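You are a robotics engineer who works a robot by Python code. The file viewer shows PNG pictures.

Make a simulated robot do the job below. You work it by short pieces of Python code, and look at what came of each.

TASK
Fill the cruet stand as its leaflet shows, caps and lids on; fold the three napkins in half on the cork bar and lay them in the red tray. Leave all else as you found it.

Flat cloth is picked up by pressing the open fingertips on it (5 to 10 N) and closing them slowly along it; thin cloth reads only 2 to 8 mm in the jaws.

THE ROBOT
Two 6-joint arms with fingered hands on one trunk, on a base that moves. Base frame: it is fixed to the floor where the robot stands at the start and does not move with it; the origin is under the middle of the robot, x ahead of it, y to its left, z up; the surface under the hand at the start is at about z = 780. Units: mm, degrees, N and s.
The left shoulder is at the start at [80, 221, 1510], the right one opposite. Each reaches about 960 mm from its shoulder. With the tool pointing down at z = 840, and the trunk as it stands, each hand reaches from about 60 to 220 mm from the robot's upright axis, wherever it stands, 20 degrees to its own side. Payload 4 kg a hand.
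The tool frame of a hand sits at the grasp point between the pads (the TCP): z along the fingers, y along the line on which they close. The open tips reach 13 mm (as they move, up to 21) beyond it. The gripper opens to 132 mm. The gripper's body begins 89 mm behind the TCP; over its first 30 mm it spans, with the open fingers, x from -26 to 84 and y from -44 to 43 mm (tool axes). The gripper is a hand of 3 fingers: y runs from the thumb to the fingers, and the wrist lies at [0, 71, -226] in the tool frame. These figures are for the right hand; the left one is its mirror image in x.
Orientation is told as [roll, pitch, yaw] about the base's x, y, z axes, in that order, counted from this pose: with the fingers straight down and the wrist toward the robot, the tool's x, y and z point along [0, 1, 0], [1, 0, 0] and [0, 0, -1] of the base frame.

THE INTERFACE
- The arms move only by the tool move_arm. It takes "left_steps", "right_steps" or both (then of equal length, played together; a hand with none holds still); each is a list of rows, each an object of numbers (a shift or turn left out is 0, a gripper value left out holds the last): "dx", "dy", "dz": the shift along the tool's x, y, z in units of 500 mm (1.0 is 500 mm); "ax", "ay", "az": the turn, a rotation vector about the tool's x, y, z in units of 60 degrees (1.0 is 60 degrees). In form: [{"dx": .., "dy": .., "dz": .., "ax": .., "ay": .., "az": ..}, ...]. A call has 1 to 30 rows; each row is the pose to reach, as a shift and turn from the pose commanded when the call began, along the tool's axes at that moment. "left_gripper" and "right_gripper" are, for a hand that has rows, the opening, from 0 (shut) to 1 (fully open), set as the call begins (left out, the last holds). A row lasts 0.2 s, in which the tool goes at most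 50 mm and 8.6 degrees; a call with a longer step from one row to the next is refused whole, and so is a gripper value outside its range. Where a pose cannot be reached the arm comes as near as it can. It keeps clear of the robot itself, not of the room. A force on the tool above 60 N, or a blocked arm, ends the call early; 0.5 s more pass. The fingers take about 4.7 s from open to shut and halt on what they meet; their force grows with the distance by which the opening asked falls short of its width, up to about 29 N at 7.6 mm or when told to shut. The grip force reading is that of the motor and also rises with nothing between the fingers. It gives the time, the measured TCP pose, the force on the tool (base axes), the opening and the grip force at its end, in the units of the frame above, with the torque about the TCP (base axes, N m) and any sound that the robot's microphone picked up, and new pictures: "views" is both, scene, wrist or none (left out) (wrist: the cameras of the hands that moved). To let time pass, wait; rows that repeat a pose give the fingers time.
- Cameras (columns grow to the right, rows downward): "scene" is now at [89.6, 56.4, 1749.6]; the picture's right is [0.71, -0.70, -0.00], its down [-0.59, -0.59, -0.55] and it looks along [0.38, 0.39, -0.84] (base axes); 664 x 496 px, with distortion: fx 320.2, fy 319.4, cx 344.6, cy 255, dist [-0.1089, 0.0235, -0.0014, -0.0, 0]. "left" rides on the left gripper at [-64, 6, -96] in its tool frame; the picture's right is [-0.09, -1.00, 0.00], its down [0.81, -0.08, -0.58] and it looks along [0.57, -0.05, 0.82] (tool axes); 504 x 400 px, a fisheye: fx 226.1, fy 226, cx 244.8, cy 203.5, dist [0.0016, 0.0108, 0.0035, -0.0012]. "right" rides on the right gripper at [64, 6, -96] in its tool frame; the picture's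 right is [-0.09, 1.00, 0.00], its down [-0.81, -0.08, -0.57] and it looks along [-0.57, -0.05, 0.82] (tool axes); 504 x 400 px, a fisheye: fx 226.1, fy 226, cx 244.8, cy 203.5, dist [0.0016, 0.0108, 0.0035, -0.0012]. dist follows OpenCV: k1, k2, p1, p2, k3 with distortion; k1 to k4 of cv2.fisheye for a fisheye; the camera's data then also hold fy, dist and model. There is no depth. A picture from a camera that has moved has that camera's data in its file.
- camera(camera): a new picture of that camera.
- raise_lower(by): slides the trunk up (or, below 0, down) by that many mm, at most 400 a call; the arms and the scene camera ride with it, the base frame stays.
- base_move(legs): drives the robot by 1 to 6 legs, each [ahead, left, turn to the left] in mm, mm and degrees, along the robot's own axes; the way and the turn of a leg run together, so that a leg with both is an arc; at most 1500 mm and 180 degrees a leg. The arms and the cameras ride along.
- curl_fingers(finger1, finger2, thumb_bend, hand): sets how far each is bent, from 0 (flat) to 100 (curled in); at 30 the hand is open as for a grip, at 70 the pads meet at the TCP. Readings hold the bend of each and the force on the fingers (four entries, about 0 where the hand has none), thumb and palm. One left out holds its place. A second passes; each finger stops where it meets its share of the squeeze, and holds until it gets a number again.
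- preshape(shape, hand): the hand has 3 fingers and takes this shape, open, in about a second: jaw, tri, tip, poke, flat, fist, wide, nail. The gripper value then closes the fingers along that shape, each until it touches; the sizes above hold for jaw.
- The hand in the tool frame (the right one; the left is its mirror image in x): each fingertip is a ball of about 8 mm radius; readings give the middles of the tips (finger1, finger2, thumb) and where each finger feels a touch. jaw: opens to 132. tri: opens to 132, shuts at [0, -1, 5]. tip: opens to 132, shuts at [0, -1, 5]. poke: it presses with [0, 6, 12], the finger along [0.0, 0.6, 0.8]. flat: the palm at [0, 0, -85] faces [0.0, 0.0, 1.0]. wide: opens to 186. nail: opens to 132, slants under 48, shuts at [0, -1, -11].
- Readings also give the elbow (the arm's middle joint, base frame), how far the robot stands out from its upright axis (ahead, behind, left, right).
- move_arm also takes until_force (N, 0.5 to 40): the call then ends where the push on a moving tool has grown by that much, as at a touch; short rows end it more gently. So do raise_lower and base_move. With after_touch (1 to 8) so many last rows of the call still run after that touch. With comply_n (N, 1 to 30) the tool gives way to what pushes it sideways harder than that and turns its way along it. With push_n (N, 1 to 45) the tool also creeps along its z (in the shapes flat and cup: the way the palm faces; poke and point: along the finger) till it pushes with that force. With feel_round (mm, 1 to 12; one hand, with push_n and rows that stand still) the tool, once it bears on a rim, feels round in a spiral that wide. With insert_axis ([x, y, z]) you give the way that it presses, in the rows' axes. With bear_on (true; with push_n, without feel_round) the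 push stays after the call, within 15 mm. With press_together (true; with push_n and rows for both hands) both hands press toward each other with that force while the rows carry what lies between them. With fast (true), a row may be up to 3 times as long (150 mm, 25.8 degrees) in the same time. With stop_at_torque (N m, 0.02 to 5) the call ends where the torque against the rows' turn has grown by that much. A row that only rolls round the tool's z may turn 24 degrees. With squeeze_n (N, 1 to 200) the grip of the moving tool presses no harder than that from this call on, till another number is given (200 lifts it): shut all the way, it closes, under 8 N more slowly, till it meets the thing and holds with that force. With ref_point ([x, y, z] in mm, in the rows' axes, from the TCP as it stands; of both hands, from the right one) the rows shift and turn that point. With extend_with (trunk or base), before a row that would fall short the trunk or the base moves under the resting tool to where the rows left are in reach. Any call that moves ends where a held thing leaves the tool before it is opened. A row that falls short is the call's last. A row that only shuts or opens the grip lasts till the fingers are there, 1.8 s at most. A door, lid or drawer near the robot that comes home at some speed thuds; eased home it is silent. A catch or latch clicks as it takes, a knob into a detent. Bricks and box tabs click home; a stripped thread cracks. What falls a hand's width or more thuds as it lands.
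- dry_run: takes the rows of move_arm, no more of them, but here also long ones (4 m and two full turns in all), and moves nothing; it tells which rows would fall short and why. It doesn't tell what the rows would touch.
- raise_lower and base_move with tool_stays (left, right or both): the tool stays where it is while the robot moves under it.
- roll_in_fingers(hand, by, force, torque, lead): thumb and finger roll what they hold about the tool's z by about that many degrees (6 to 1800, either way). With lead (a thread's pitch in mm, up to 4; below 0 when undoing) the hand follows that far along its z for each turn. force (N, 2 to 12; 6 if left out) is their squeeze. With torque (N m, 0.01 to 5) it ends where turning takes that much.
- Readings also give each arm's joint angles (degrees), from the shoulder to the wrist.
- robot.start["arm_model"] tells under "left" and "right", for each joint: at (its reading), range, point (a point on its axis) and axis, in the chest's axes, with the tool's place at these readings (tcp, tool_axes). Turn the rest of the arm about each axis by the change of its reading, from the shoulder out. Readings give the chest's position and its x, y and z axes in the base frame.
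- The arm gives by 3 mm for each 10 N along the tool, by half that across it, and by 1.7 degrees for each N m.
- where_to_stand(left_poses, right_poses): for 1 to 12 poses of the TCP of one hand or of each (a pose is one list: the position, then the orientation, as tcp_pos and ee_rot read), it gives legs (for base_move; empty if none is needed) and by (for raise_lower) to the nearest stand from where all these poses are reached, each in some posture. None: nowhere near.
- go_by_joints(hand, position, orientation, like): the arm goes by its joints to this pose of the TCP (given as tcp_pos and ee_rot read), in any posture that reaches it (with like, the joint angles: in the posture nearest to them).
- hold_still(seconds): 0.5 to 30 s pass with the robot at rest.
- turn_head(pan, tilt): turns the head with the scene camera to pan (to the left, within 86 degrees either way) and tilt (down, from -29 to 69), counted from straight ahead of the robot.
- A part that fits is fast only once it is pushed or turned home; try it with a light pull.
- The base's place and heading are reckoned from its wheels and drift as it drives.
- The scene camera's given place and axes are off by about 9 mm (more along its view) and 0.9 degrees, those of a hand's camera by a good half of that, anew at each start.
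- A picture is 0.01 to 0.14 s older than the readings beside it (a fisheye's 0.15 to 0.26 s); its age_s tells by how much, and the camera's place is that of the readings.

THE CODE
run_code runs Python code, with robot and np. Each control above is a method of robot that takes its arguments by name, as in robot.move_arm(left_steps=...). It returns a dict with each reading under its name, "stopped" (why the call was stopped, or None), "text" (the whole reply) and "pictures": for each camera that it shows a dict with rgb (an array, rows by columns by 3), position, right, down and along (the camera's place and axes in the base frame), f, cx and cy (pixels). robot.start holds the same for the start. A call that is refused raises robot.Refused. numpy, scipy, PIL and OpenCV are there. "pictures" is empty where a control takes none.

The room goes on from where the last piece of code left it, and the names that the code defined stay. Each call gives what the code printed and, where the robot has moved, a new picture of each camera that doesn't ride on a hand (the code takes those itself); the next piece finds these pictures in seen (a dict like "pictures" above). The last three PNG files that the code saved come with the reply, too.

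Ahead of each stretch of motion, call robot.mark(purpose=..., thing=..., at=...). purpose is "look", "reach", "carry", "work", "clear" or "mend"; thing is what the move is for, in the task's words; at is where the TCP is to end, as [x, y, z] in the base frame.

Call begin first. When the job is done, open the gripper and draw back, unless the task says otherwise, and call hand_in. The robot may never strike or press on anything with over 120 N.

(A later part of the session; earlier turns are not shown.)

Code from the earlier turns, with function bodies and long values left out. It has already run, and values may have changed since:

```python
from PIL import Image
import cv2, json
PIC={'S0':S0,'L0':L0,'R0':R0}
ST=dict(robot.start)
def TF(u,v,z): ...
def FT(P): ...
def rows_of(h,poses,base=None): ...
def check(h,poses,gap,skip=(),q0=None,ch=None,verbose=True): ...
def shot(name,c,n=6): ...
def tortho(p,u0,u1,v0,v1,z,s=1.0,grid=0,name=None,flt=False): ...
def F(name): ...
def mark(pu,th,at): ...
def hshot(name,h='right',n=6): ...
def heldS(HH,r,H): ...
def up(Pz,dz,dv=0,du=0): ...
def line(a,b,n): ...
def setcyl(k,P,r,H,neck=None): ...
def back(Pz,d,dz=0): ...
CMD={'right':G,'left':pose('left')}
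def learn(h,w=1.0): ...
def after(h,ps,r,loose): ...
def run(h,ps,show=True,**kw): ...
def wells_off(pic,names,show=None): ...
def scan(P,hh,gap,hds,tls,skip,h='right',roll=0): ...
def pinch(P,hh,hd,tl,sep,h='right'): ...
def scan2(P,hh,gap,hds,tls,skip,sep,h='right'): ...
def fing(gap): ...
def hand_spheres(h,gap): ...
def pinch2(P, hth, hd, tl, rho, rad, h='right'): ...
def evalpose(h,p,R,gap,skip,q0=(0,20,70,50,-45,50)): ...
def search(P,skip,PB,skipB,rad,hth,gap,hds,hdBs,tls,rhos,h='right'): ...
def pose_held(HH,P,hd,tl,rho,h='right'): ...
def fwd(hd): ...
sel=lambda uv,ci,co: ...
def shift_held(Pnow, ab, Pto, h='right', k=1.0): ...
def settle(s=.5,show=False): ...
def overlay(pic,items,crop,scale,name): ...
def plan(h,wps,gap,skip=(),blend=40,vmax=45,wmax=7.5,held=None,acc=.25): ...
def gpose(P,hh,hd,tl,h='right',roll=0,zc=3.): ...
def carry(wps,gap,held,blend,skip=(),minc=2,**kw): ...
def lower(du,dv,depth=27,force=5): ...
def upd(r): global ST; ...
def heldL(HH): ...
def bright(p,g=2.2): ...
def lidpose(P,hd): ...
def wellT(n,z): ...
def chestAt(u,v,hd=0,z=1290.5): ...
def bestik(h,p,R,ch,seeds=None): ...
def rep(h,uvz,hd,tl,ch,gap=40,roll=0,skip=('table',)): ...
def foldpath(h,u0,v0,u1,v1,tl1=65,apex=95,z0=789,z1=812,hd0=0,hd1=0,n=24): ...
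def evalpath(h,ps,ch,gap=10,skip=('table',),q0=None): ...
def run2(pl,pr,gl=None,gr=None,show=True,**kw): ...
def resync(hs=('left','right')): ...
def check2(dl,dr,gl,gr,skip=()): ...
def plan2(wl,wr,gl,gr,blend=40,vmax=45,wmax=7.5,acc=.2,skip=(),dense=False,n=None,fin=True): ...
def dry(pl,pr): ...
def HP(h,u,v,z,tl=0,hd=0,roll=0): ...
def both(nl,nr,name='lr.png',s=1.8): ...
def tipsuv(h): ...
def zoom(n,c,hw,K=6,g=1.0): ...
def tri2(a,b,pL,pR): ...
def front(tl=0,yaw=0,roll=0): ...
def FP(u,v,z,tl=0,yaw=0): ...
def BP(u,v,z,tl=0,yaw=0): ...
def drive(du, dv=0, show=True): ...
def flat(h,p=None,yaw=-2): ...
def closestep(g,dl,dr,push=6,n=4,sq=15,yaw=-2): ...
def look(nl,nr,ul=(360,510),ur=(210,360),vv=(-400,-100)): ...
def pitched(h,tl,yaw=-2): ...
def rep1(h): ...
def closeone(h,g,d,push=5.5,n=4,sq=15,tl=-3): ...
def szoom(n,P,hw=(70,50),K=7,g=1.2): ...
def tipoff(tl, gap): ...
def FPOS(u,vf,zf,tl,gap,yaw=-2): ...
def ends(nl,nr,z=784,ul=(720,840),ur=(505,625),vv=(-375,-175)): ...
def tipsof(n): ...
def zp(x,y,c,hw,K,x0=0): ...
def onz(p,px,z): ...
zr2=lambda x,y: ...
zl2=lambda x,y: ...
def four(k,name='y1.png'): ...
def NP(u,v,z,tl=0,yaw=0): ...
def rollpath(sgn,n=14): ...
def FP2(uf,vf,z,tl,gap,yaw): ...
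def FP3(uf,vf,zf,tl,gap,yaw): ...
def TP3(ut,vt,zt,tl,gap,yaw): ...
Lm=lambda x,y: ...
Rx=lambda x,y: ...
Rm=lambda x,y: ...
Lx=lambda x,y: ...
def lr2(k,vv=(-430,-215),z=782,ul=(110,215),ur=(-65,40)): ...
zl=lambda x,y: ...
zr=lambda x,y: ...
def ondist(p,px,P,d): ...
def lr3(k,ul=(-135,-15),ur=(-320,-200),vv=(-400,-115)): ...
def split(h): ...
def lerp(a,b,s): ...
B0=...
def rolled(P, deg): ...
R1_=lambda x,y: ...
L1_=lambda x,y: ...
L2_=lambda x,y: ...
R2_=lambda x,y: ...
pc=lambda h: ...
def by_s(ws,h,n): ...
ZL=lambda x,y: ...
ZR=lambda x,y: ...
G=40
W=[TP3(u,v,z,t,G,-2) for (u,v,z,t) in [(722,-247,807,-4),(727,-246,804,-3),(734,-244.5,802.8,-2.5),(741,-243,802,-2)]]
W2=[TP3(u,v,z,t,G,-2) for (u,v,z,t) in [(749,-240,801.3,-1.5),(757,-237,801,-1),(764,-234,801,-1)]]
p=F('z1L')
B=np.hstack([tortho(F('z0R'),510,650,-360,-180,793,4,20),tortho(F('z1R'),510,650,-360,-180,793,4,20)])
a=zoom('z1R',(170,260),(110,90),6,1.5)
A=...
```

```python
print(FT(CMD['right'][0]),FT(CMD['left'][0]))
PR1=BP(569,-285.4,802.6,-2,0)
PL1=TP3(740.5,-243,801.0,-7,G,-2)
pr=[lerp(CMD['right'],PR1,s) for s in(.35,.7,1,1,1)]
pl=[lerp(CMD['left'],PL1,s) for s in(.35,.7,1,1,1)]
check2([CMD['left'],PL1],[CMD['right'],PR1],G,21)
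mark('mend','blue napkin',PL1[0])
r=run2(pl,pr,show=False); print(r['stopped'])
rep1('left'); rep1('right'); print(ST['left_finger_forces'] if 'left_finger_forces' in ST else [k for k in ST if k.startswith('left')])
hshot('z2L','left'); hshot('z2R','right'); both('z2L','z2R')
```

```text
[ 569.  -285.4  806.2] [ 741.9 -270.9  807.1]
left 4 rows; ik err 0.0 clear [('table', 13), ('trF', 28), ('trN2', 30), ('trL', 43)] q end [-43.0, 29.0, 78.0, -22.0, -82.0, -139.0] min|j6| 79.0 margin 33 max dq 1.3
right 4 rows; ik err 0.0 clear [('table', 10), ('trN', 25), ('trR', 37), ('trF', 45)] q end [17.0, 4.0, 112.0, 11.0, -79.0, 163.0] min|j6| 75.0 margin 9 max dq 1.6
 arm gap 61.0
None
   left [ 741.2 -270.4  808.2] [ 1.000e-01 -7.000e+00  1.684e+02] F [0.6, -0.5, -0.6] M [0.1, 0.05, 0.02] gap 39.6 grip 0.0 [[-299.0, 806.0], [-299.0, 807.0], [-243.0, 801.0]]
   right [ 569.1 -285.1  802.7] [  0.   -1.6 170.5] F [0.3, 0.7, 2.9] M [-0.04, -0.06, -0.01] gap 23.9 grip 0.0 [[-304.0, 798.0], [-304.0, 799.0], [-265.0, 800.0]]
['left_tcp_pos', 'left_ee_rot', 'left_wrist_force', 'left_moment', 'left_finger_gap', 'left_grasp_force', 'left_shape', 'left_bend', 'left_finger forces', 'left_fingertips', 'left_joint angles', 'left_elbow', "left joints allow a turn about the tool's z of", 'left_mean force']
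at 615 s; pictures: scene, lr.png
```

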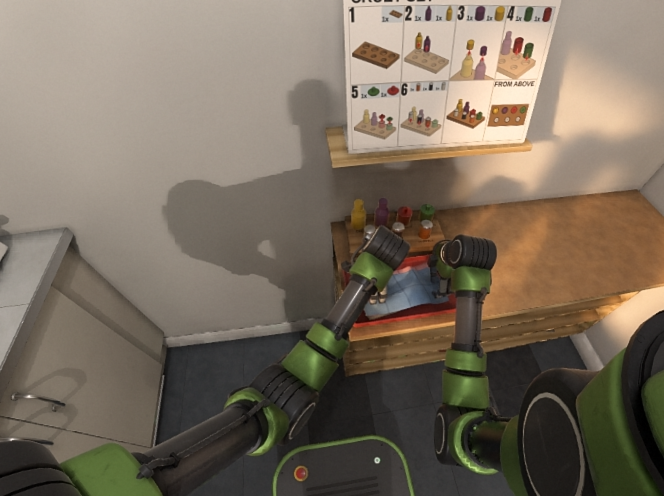

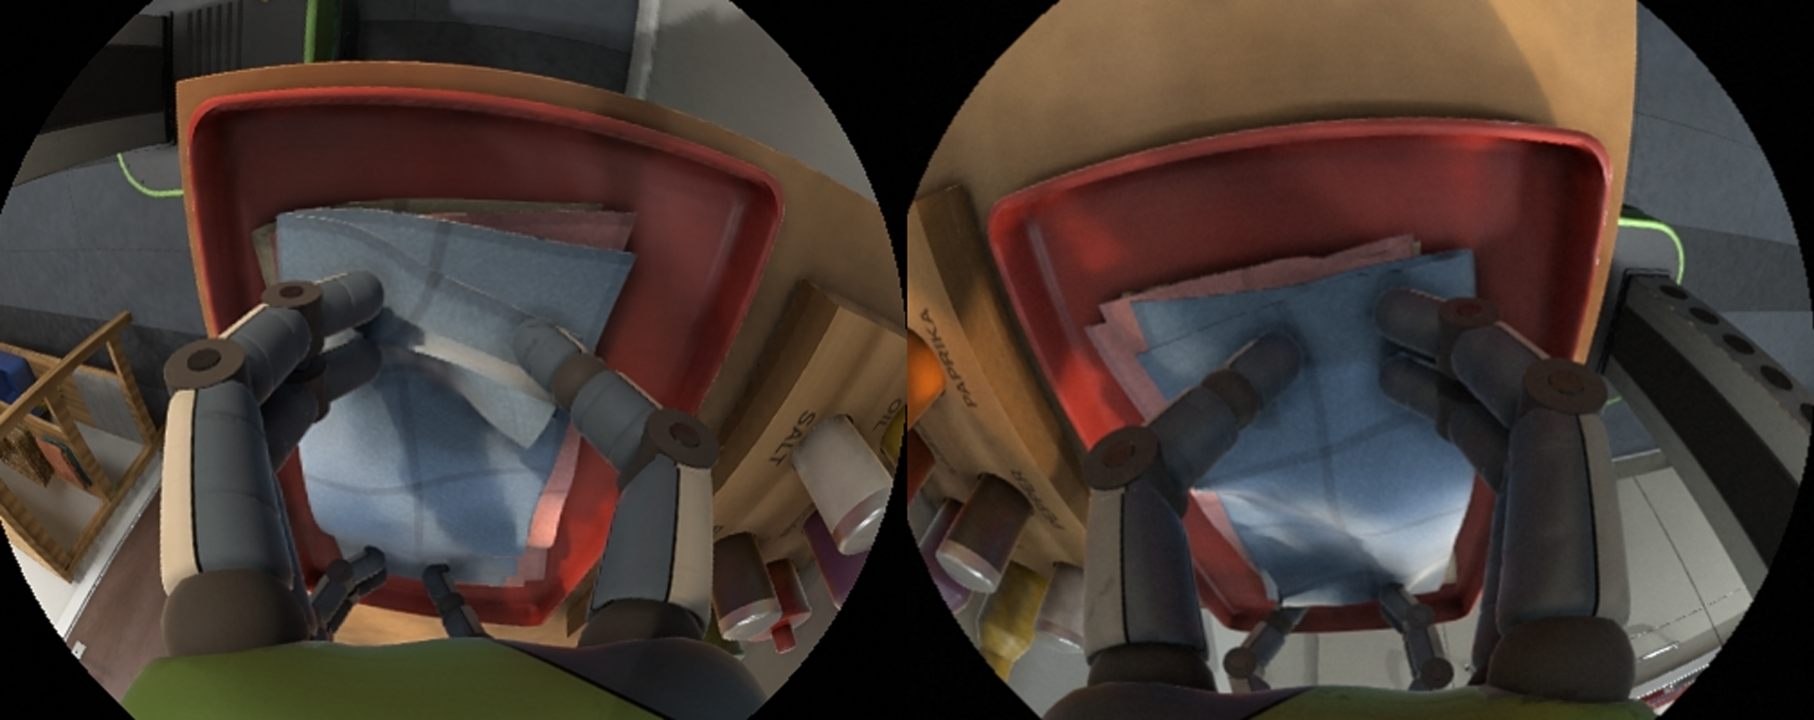

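```python
for h in('left','right'): print(h,ST[h+'_finger forces'],ST[h+'_mean force'],ST[h+'_fingertips'],B0[h], tipsuv(h).round(1).tolist())
ends('z2L','z2R',z=793,ul=(680,810),ur=(510,650),vv=(-360,-180))
```

```text
left [0.0, 0.1, 0.0, 0.0, 0.0, 0.1] [0.65, -0.36, -0.62] [[-12.2, 28.1, 5.7], [12.4, 27.6, 4.8], [-0.2, -28.5, 3.9]] (array([ 0.6, -0.2, -1.2]), array([0.07, 0.07, 0.01])) [[754.2, -298.6, 805.9], [729.6, -298.7, 806.8], [740.6, -242.6, 800.9]]
right [0.0, 0.0, 0.0, 0.0, 0.1, 0.1] [0.57, 0.48, 3.55] [[11.7, 18.5, 5.3], [-12.6, 19.2, 4.0], [0.5, -20.3, 2.5]] (array([-0.5, -1.2,  1.6]), array([ 0.17, -0.04,  0.05])) [[557.3, -303.7, 797.9], [581.6, -304.5, 799.2], [568.8, -264.9, 799.6]]
at 615 s; pictures: o1.png
```

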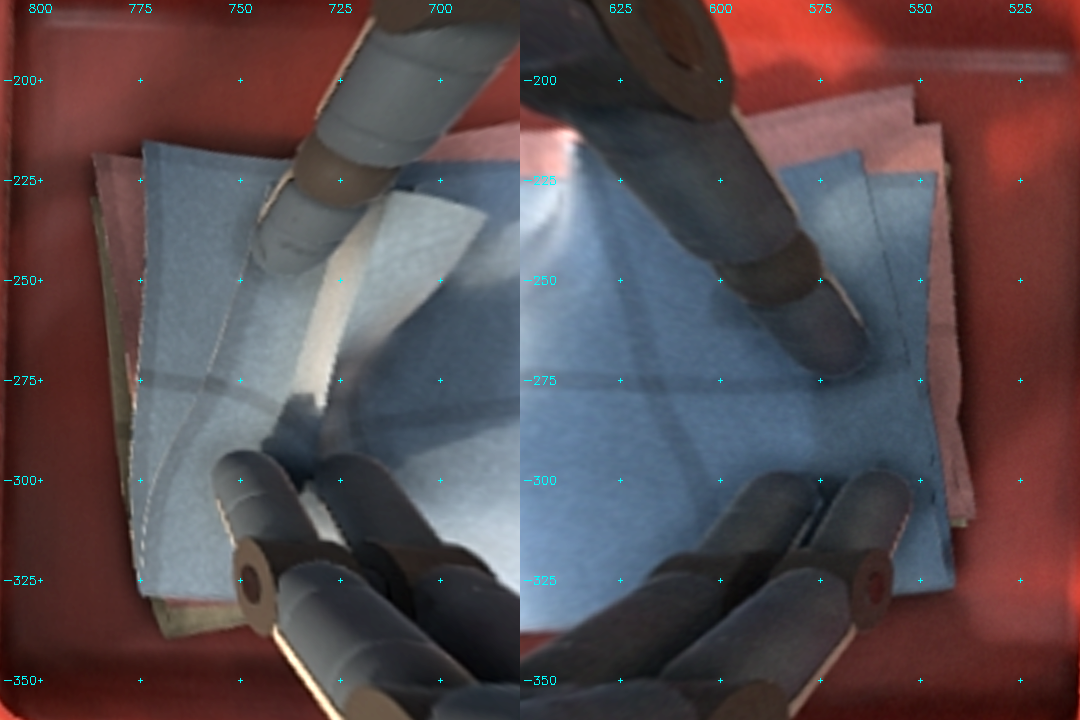

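```python
P0=CMD['right']; P1=BP(563,-285.4,802.6,-2,-4)
ps=[P0]*3+[lerp(P0,P1,s) for s in(.2,.45,.7,.9,1,1)]
check('right',[P0,P1],22)
mark('mend','blue napkin',P1[0])
r=run('right',ps,push_n=7,bear_on=True)
rep1('left'); rep1('right')
hshot('z3L','left'); hshot('z3R','right')
ends('z3L','z3R',z=793,ul=(680,810),ur=(510,650),vv=(-360,-180)); both('z3L','z3R')
```

```text
right 2 rows; ik err 0.0 clear [('table', 10), ('trN', 26), ('trR', 33), ('trF', 45)] q end [17.0, 4.0, 112.0, 9.0, -79.0, 167.0] min|j6| 79.0 margin 5 max dq 3.4
t=617.2 stopped=None
 right: uvz [ 564.7 -285.6  800.9] rot [-0.1, -2.0, 166.3] F [0.3, 3.9, 7.7] M [-0.14, -0.07, 0.0] gap 15.3 grip 0.8 tips [[12.8, 12.4, 4.0], [-11.7, 14.3, 4.4], [0.1, -13.7, 2.0]] ff [0.1, 0.1, 0.1, 0.0, 0.0, 0.0] q [16.9, 3.4, 0.0, 111.8, 8.9, -78.0, 166.9] 
 ["right joints allow a turn about the tool's z of: [0.0, -80.0]"]
 cmd [ 564.7 -285.6  800.9] [  0.   -2.  166.3]
   left [ 741.6 -270.5  808.4] [  0.2  -7.  168.4] F [1.0, -0.5, -0.5] M [0.07, 0.13, 0.02] gap 39.6 grip 0.1 [[-299.0, 806.0], [-299.0, 807.0], [-243.0, 801.0]]
   right [ 564.7 -285.6  800.9] [-1.000e-01 -2.000e+00  1.663e+02] F [0.3, 3.9, 7.7] M [-0.14, -0.07, 0.0] gap 15.3 grip 0.8 [[-299.0, 797.0], [-299.0, 797.0], [-272.0, 798.0]]
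at 617 s; pictures: scene, o1.png, lr.png
```

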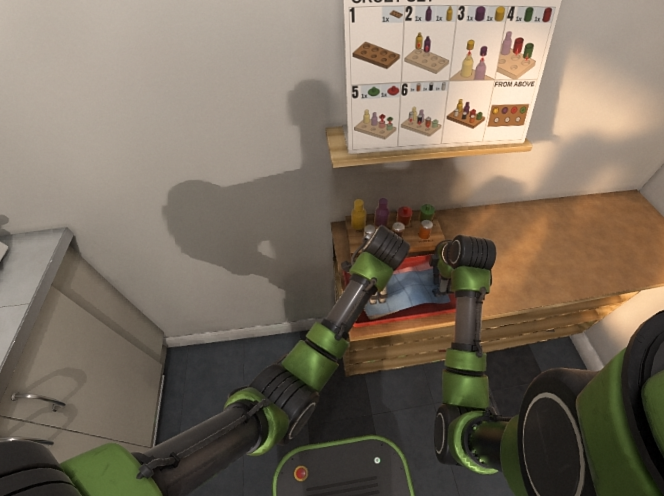

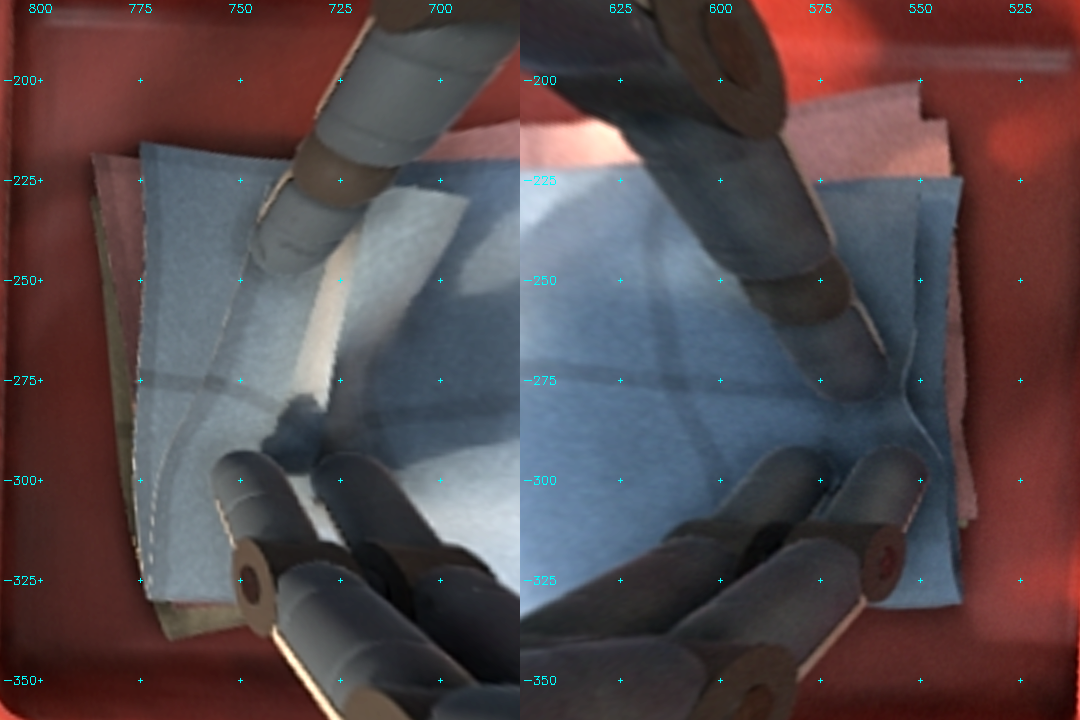

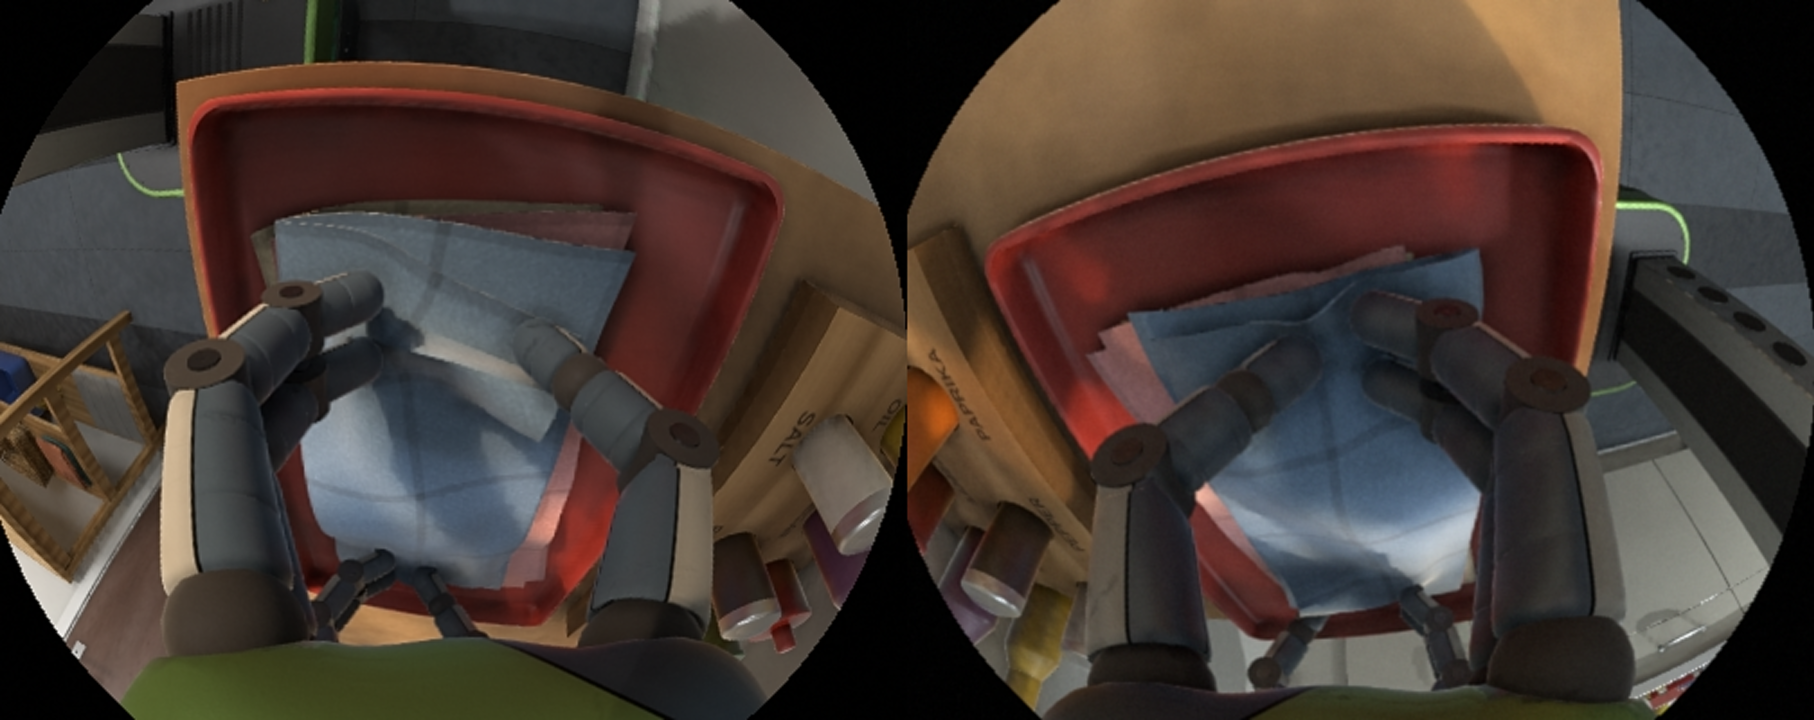

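```python
W=[TP3(u,v,z,-7,G,-2) for (u,v,z) in [(740.5,-243,799.6),(743,-242,799.2),(748,-240.5,799),(753,-239,799),(756,-238,799),(756,-238,799)]]
mark('mend','blue napkin',W[-1][0])
r=run('left',W)
rep1('left'); rep1('right')
hshot('z4L','left'); hshot('z4R','right')
ends('z4L','z4R',z=793,ul=(680,810),ur=(510,650),vv=(-360,-180)); both('z4L','z4R')
```

```text
t=618.6 stopped=None
 left: uvz [ 757.1 -265.9  806.6] rot [0.2, -6.9, 168.4] F [0.6, -1.3, 0.0] M [0.14, 0.03, -0.01] gap 39.6 grip 0.1 tips [[-12.2, 28.1, 5.7], [12.4, 27.6, 4.8], [-0.2, -28.5, 3.9]] ff [0.1, 0.1, 0.0, 0.0, 0.0, 0.0] q [-41.8, 27.4, 0.0, 79.8, -21.2, -81.5, -140.4] 
 ["left joints allow a turn about the tool's z of: [30.0, -70.0]"]
 cmd [ 757.  -265.4  806.4] [  0.   -7.  168.3]
   left [ 757.1 -265.9  806.6] [  0.2  -6.9 168.4] F [0.6, -1.3, 0.0] M [0.14, 0.03, -0.01] gap 39.6 grip 0.1 [[-294.0, 804.0], [-294.0, 805.0], [-238.0, 799.0]]
   right [ 564.4 -285.8  800.9] [-1.000e-01 -1.800e+00  1.662e+02] F [0.6, 3.4, 7.4] M [-0.13, -0.04, 0.0] gap 15.3 grip 0.6 [[-299.0, 797.0], [-299.0, 797.0], [-272.0, 798.0]]
at 619 s; pictures: scene, o1.png, lr.png
```

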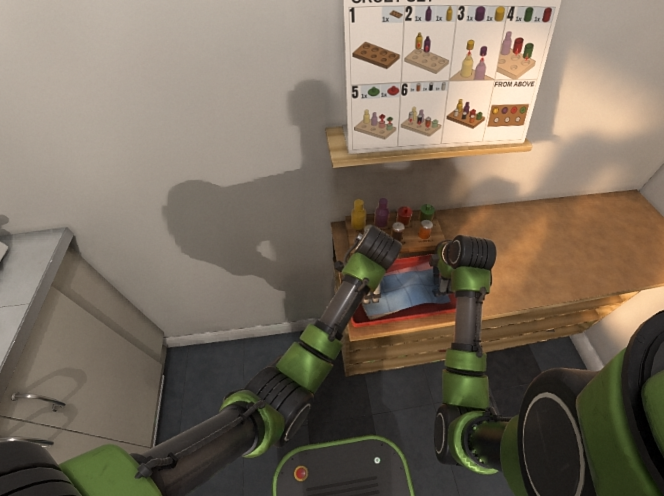

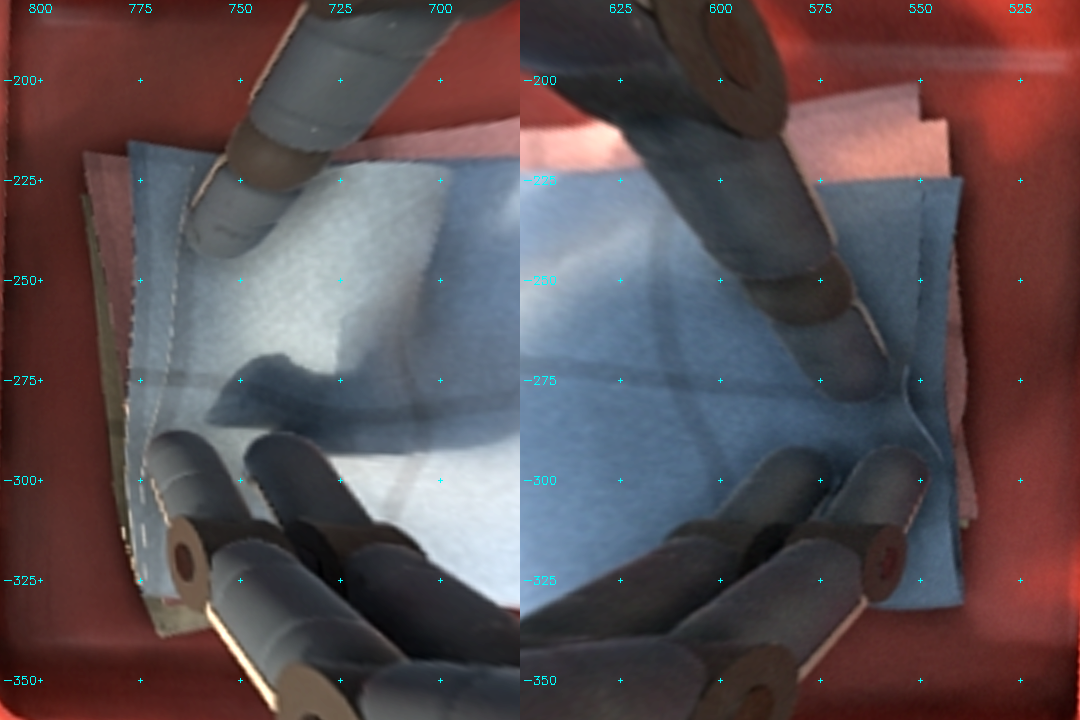

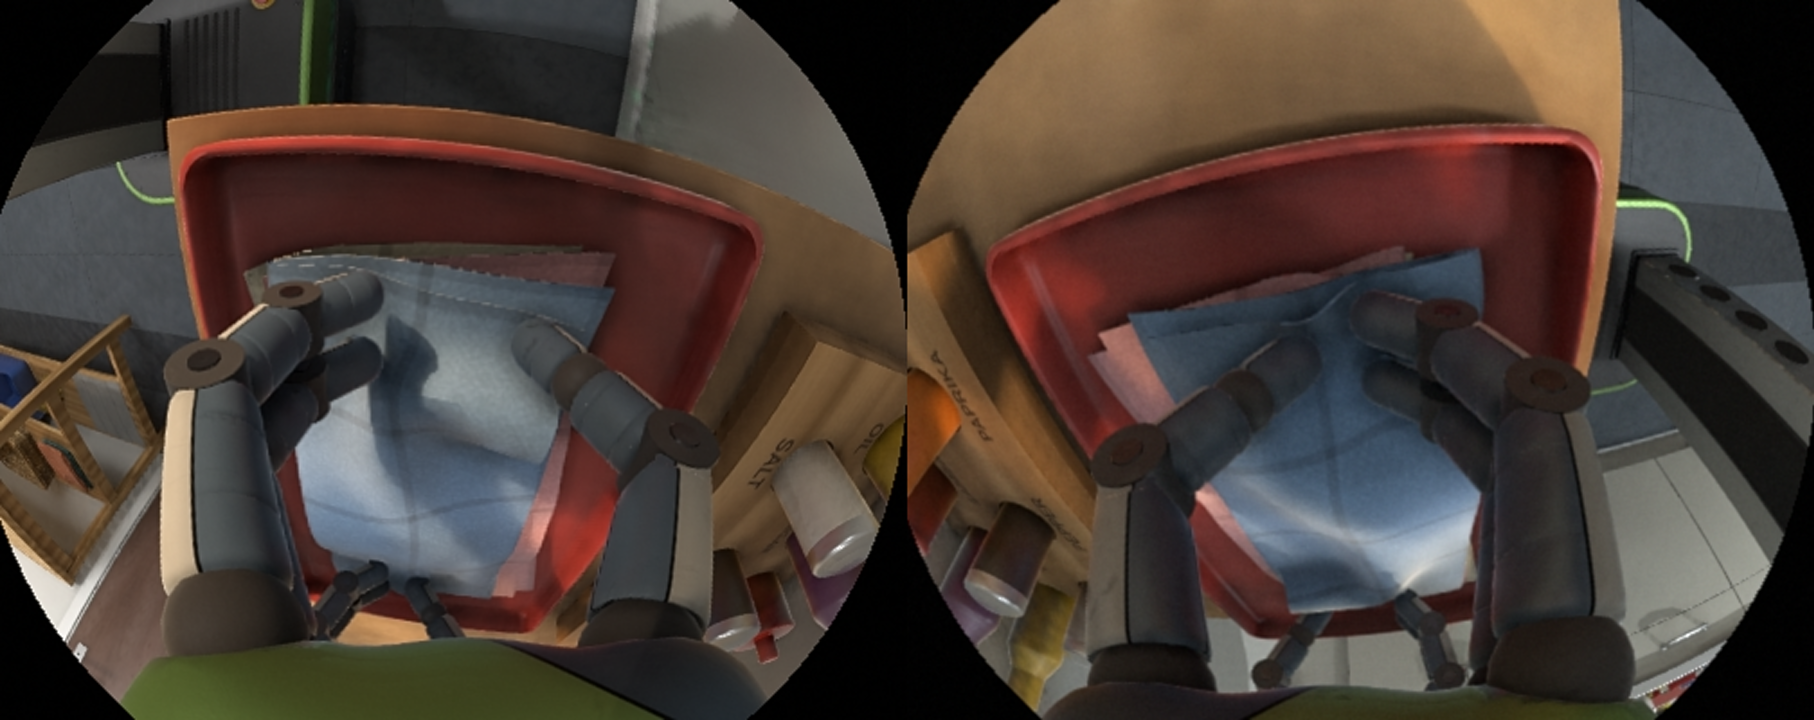

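```python
W=[TP3(u,v,z,-7,G,-2) for (u,v,z) in [(759,-237.3,798.8),(763,-236.3,798.6),(766,-235.6,798.6),(767,-235.4,798.6),(767,-235.4,798.6)]]
mark('mend','blue napkin',W[-1][0])
r=run('left',W)
rep1('left'); rep1('right')
hshot('z5L','left'); hshot('z5R','right')
ends('z5L','z5R',z=793,ul=(680,810),ur=(510,650),vv=(-360,-180)); both('z5L','z5R')
```

```text
t=620.7 stopped=None
 left: uvz [ 767.3 -263.   806.1] rot [0.1, -6.9, 168.4] F [0.8, 0.9, -0.8] M [-0.08, 0.05, 0.0] gap 40.5 grip 0.1 tips [[-12.2, 28.1, 5.7], [12.4, 27.6, 4.8], [-0.2, -28.5, 3.9]] ff [0.0, 0.1, 0.0, 0.0, 0.1, 0.1] q [-40.9, 26.6, 0.0, 81.0, -20.8, -81.6, -141.4] 
 ["left joints allow a turn about the tool's z of: [30.0, -70.0]"]
 cmd [ 768.  -262.7  806. ] [ -0.   -7.  168.3]
   left [ 767.3 -263.   806.1] [ 1.000e-01 -6.900e+00  1.684e+02] F [0.8, 0.9, -0.8] M [-0.08, 0.05, 0.0] gap 40.5 grip 0.1 [[-291.0, 804.0], [-291.0, 805.0], [-235.0, 799.0]]
   right [ 564.5 -285.7  800.9] [-1.000e-01 -1.800e+00  1.662e+02] F [0.4, 3.1, 7.3] M [-0.12, -0.04, 0.0] gap 15.3 grip 0.8 [[-299.0, 797.0], [-299.0, 797.0], [-272.0, 798.0]]
at 621 s; pictures: scene, o1.png, lr.png
```

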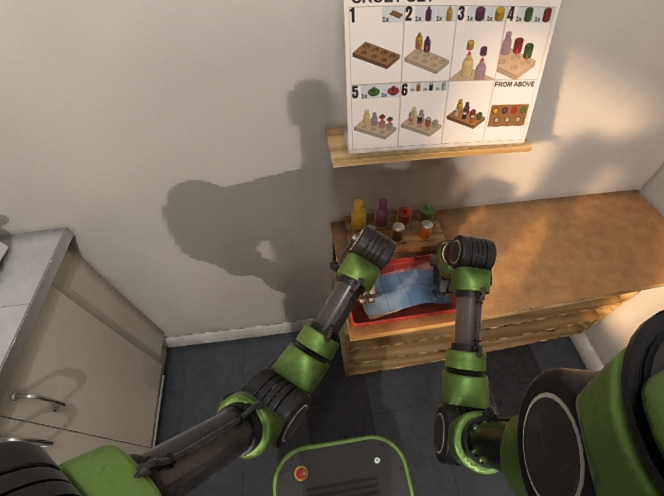

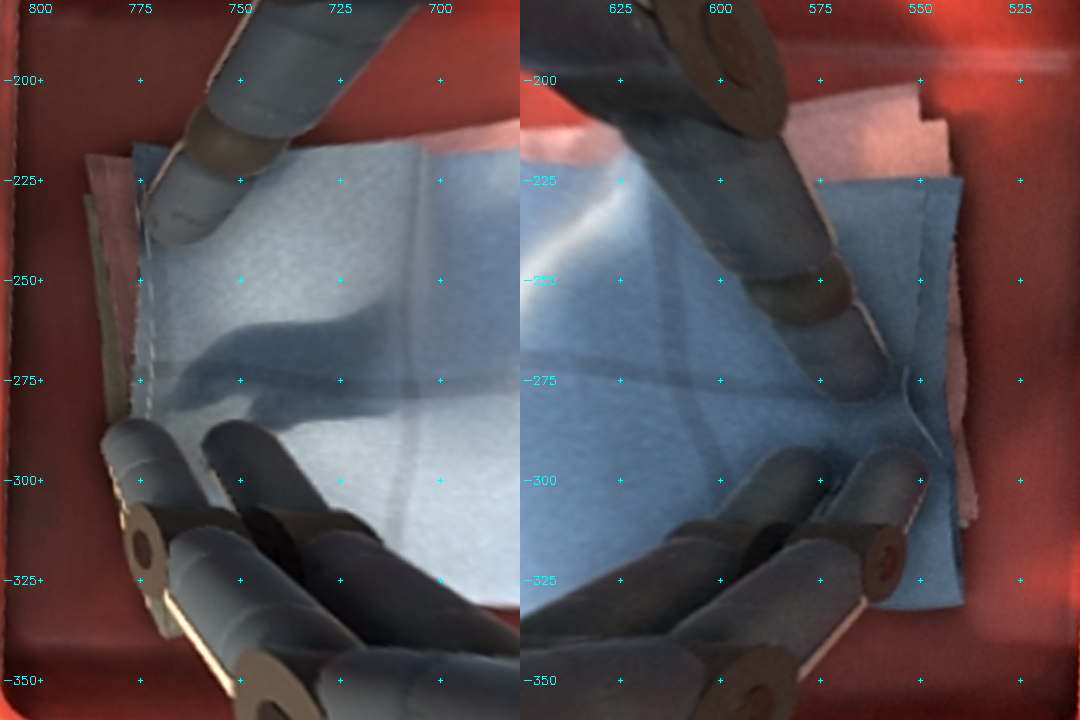

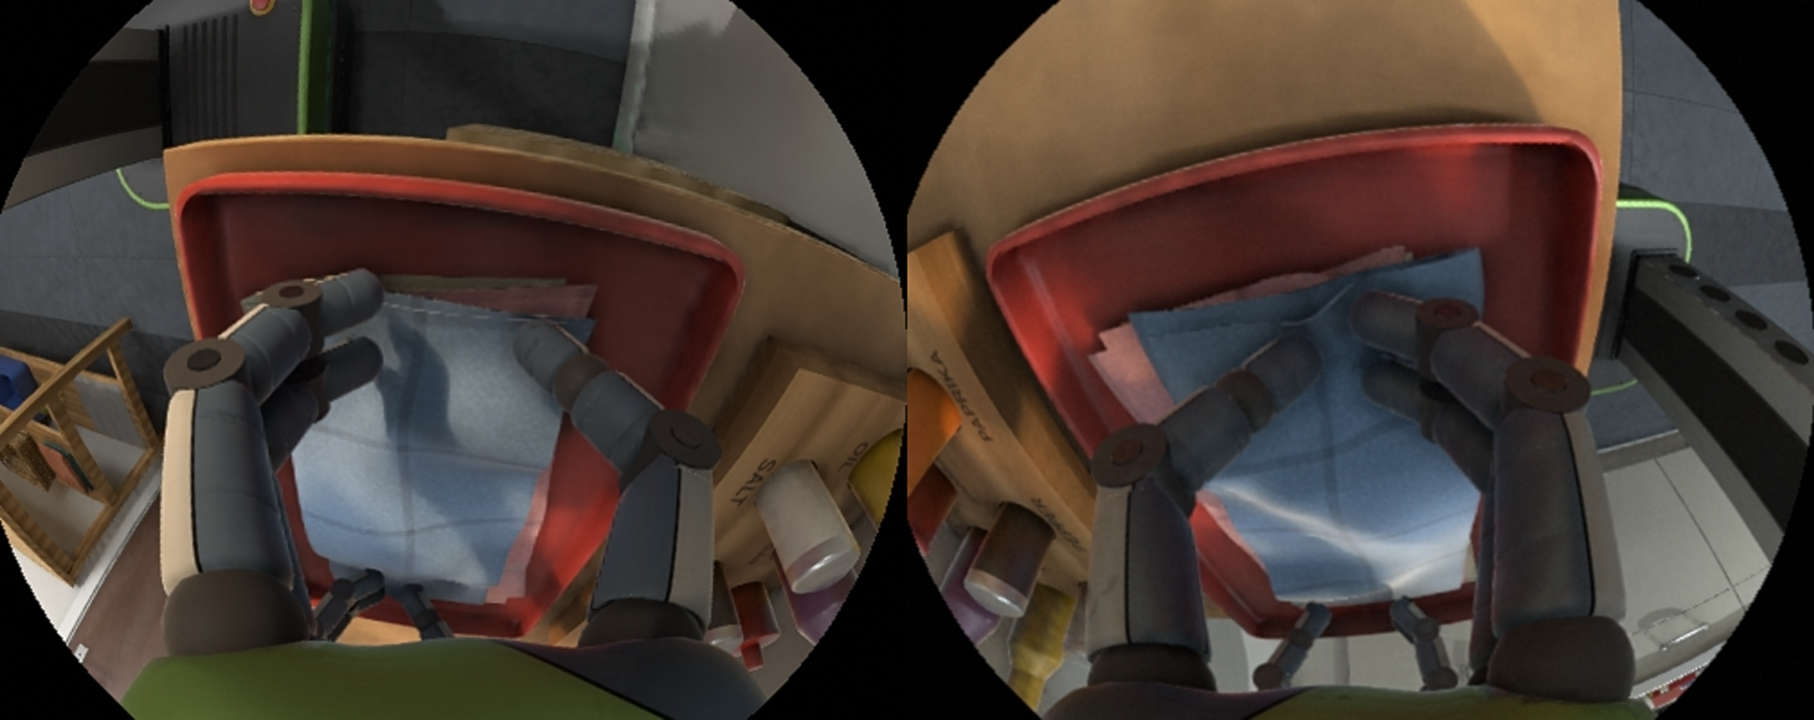

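```python
resync(('right',))
L0=CMD['left']; R0=CMD['right']
dz=[1,2.5,5,9,15,23,32,40,45]
pl=[up(L0,d) for d in dz]; pr=[up(R0,d) for d in dz]
check2([L0,pl[-1]],[R0,pr[-1]],44,28)
mark('clear','blue napkin',pl[-1][0])
r=run2(pl,pr,gl=44,gr=28,show=False); print(r['stopped'])
rep1('left'); rep1('right')
hshot('z6L','left'); hshot('z6R','right')
ends('z6L','z6R',z=793,ul=(660,810),ur=(510,660),vv=(-360,-180)); both('z6L','z6R')
```

```text
left 7 rows; ik err 0.0 clear [('table', 10), ('trL', 17), ('trF', 19), ('trN2', 38)] q end [-41.0, 29.0, 86.0, -20.0, -88.0, -144.0] min|j6| 82.0 margin 27 max dq 1.1
right 7 rows; ik err 0.0 clear [('table', 8), ('trN', 23), ('trR', 35), ('trF', 44)] q end [17.0, 6.0, 117.0, 9.0, -86.0, 168.0] min|j6| 78.0 margin 4 max dq 1.2
 arm gap 87.7
None
   left [ 767.  -262.8  851.4] [ 1.000e-01 -7.000e+00  1.684e+02] F [1.2, -0.4, -1.1] M [0.08, 0.14, -0.01] gap 43.8 grip 0.1 [[-292.0, 850.0], [-294.0, 849.0], [-233.0, 844.0]]
   right [ 563.5 -285.4  843.5] [-1.000e-01 -2.000e+00  1.661e+02] F [0.7, 0.1, 0.2] M [-0.05, 0.12, -0.03] gap 28.1 grip 0.1 [[-308.0, 839.0], [-307.0, 838.0], [-263.0, 839.0]]
at 624 s; pictures: scene, o1.png, lr.png
```

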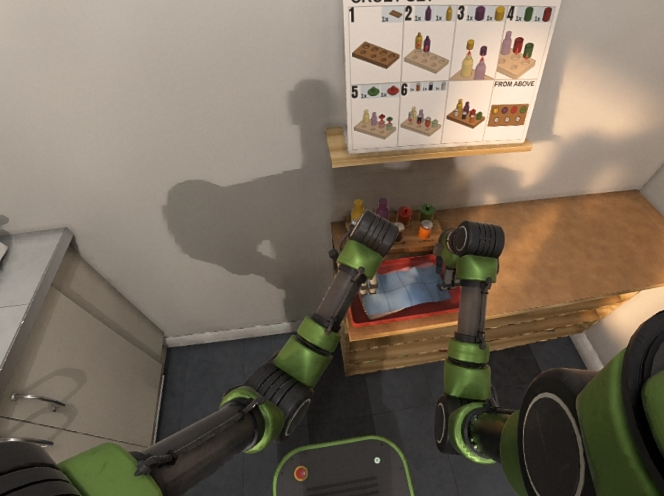

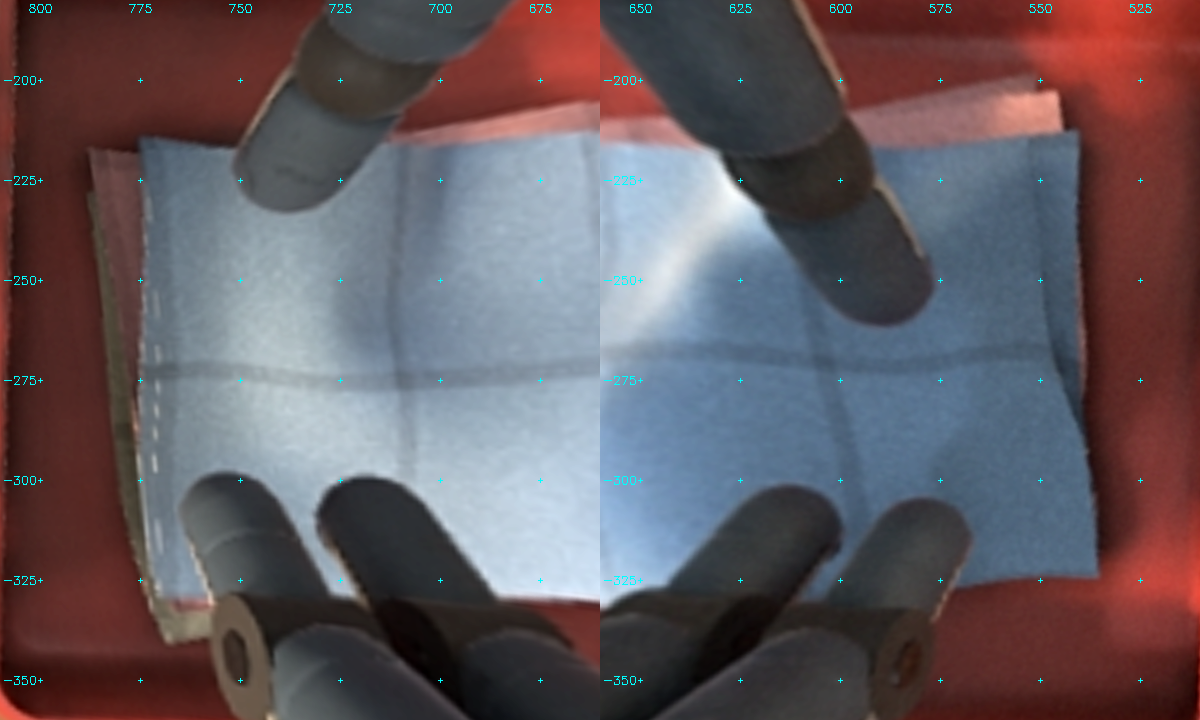

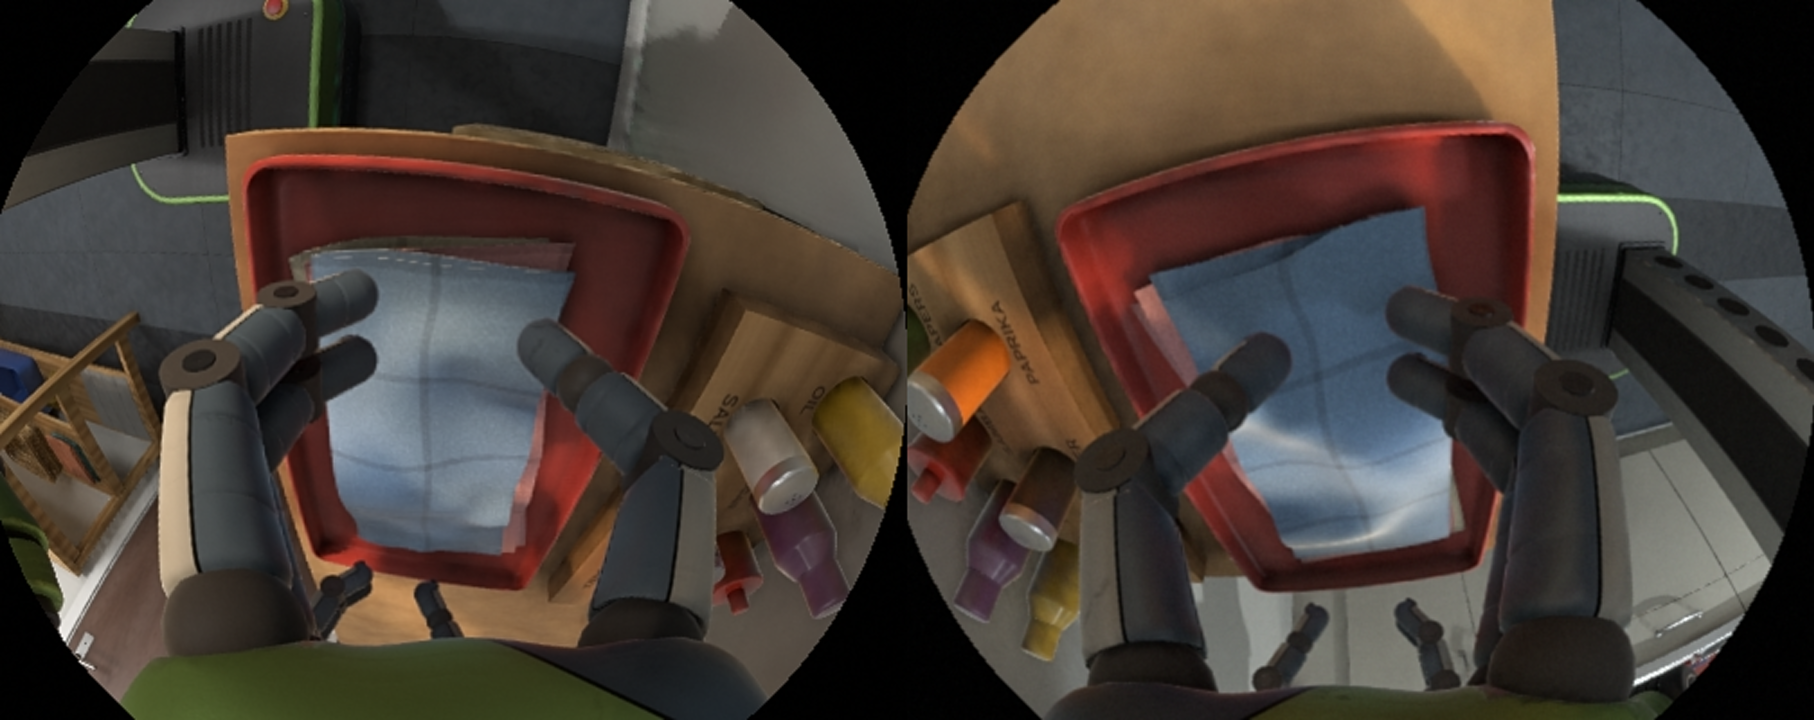

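```python
WL=[up(CMD['left'],25,-10), BP(850,-400,960,0,0)]
WR=[up(CMD['right'],25,-10), BP(510,-400,960,0,8)]
pl,pr=plan2(WL,WR,132,132,blend=30,vmax=32)
d=robot.dry_run(left_steps=rows_of('left',pl,CMD['left']),right_steps=rows_of('right',pr,CMD['right']))
print(d['text'][:600])
```

```text
left 23 rows; ik err 0.0 clear [('trF', 19), ('trN2', 38), ('stand', 38), ('shak', 40)] q end [-49.0, 14.0, 129.0, -32.0, -111.0, -150.0] min|j6| 88.0 margin 4 max dq 2.2
right 23 rows; ik err 0.0 clear [('trN', 24), ('trF', 26), ('trR', 47), ('table', 50)] q end [36.0, 8.0, 139.0, 30.0, -113.0, 155.0] min|j6| 86.0 margin 2 max dq 1.4
 arm gap 88.9
 rows 10
every row is in reach
left fingertips at the last pose, as now bent (base frame): [[416.0, 803.0, 955.0], [412.0, 779.0, 955.0], [474.0, 781.0, 956.0]]
right fingertips at the last pose, as now bent (base frame): [[363.0, 439.0, 953.0], [363.0, 463.0, 954.0], [408.0, 449.0, 955.0]]
at 624 s; pictures: scene
```

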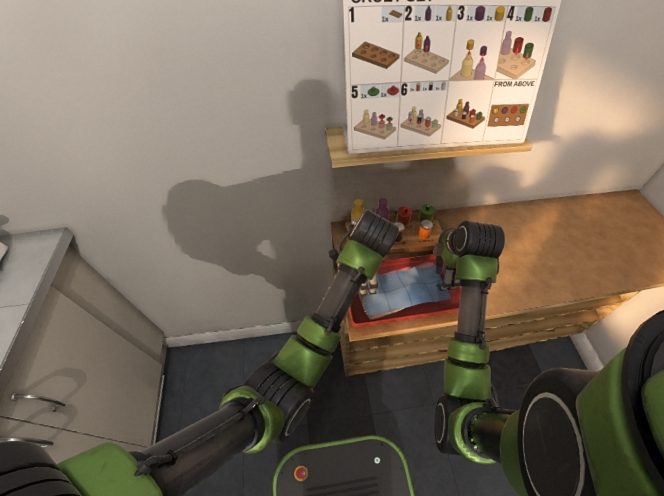

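```python
WL=[up(CMD['left'],25,-10), BP(860,-385,950,15,0)]
WR=[up(CMD['right'],25,-10), BP(505,-385,950,15,8)]
pl,pr=plan2(WL,WR,132,132,blend=30,vmax=26)
d=robot.dry_run(left_steps=rows_of('left',pl,CMD['left']),right_steps=rows_of('right',pr,CMD['right']))
print(d['text'][:100])
if d['text'].startswith('every row is in reach'):
    mark('clear','napkins in the red tray',pl[-1][0])
    r=run2(pl,pr,gl=132,gr=132,show=False); print(r['stopped'])
    rep1('left'); rep1('right')
    hshot('z7L','left'); hshot('z7R','right'); shot('z7S','scene',8)
    both('z7L','z7R')
    Image.fromarray(szoom('z7S',TF(660,-200,820),(95,85),7,1.25)).save('s.png')
```

```text
left 22 rows; ik err 0.0 clear [('trF', 19), ('trN2', 38), ('stand', 38), ('shak', 40)] q end [-53.0, 6.0, 132.0, -42.0, -96.0, -147.0] min|j6| 88.0 margin 15 max dq 2.7
right 22 rows; ik err 0.0 clear [('trN', 24), ('trF', 26), ('trR', 47), ('table', 50)] q end [43.0, -0.0, 140.0, 41.0, -97.0, 149.0] min|j6| 86.0 margin 4 max dq 2.3
 arm gap 88.9
 rows 11
every row is in reach
left fingertips at the last pose, as now bent (base frame): [[434.0, 810.0, 93
None
   left [ 859.4 -384.9  950.2] [ -0.3  14.8 170.1] F [1.5, -2.0, -1.6] M [0.3, 0.05, 0.11] gap 130.6 grip 0.1 [[-455.0, 926.0], [-455.0, 927.0], [-311.0, 966.0]]
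   right [ 504.2 -384.5  949.1] [1.000e-01 1.470e+01 1.784e+02] F [-0.1, -0.9, -0.4] M [0.09, -0.06, 0.04] gap 131.7 grip 0.0 [[-452.0, 925.0], [-455.0, 926.0], [-311.0, 964.0]]
at 627 s; pictures: scene, lr.png, s.png
```

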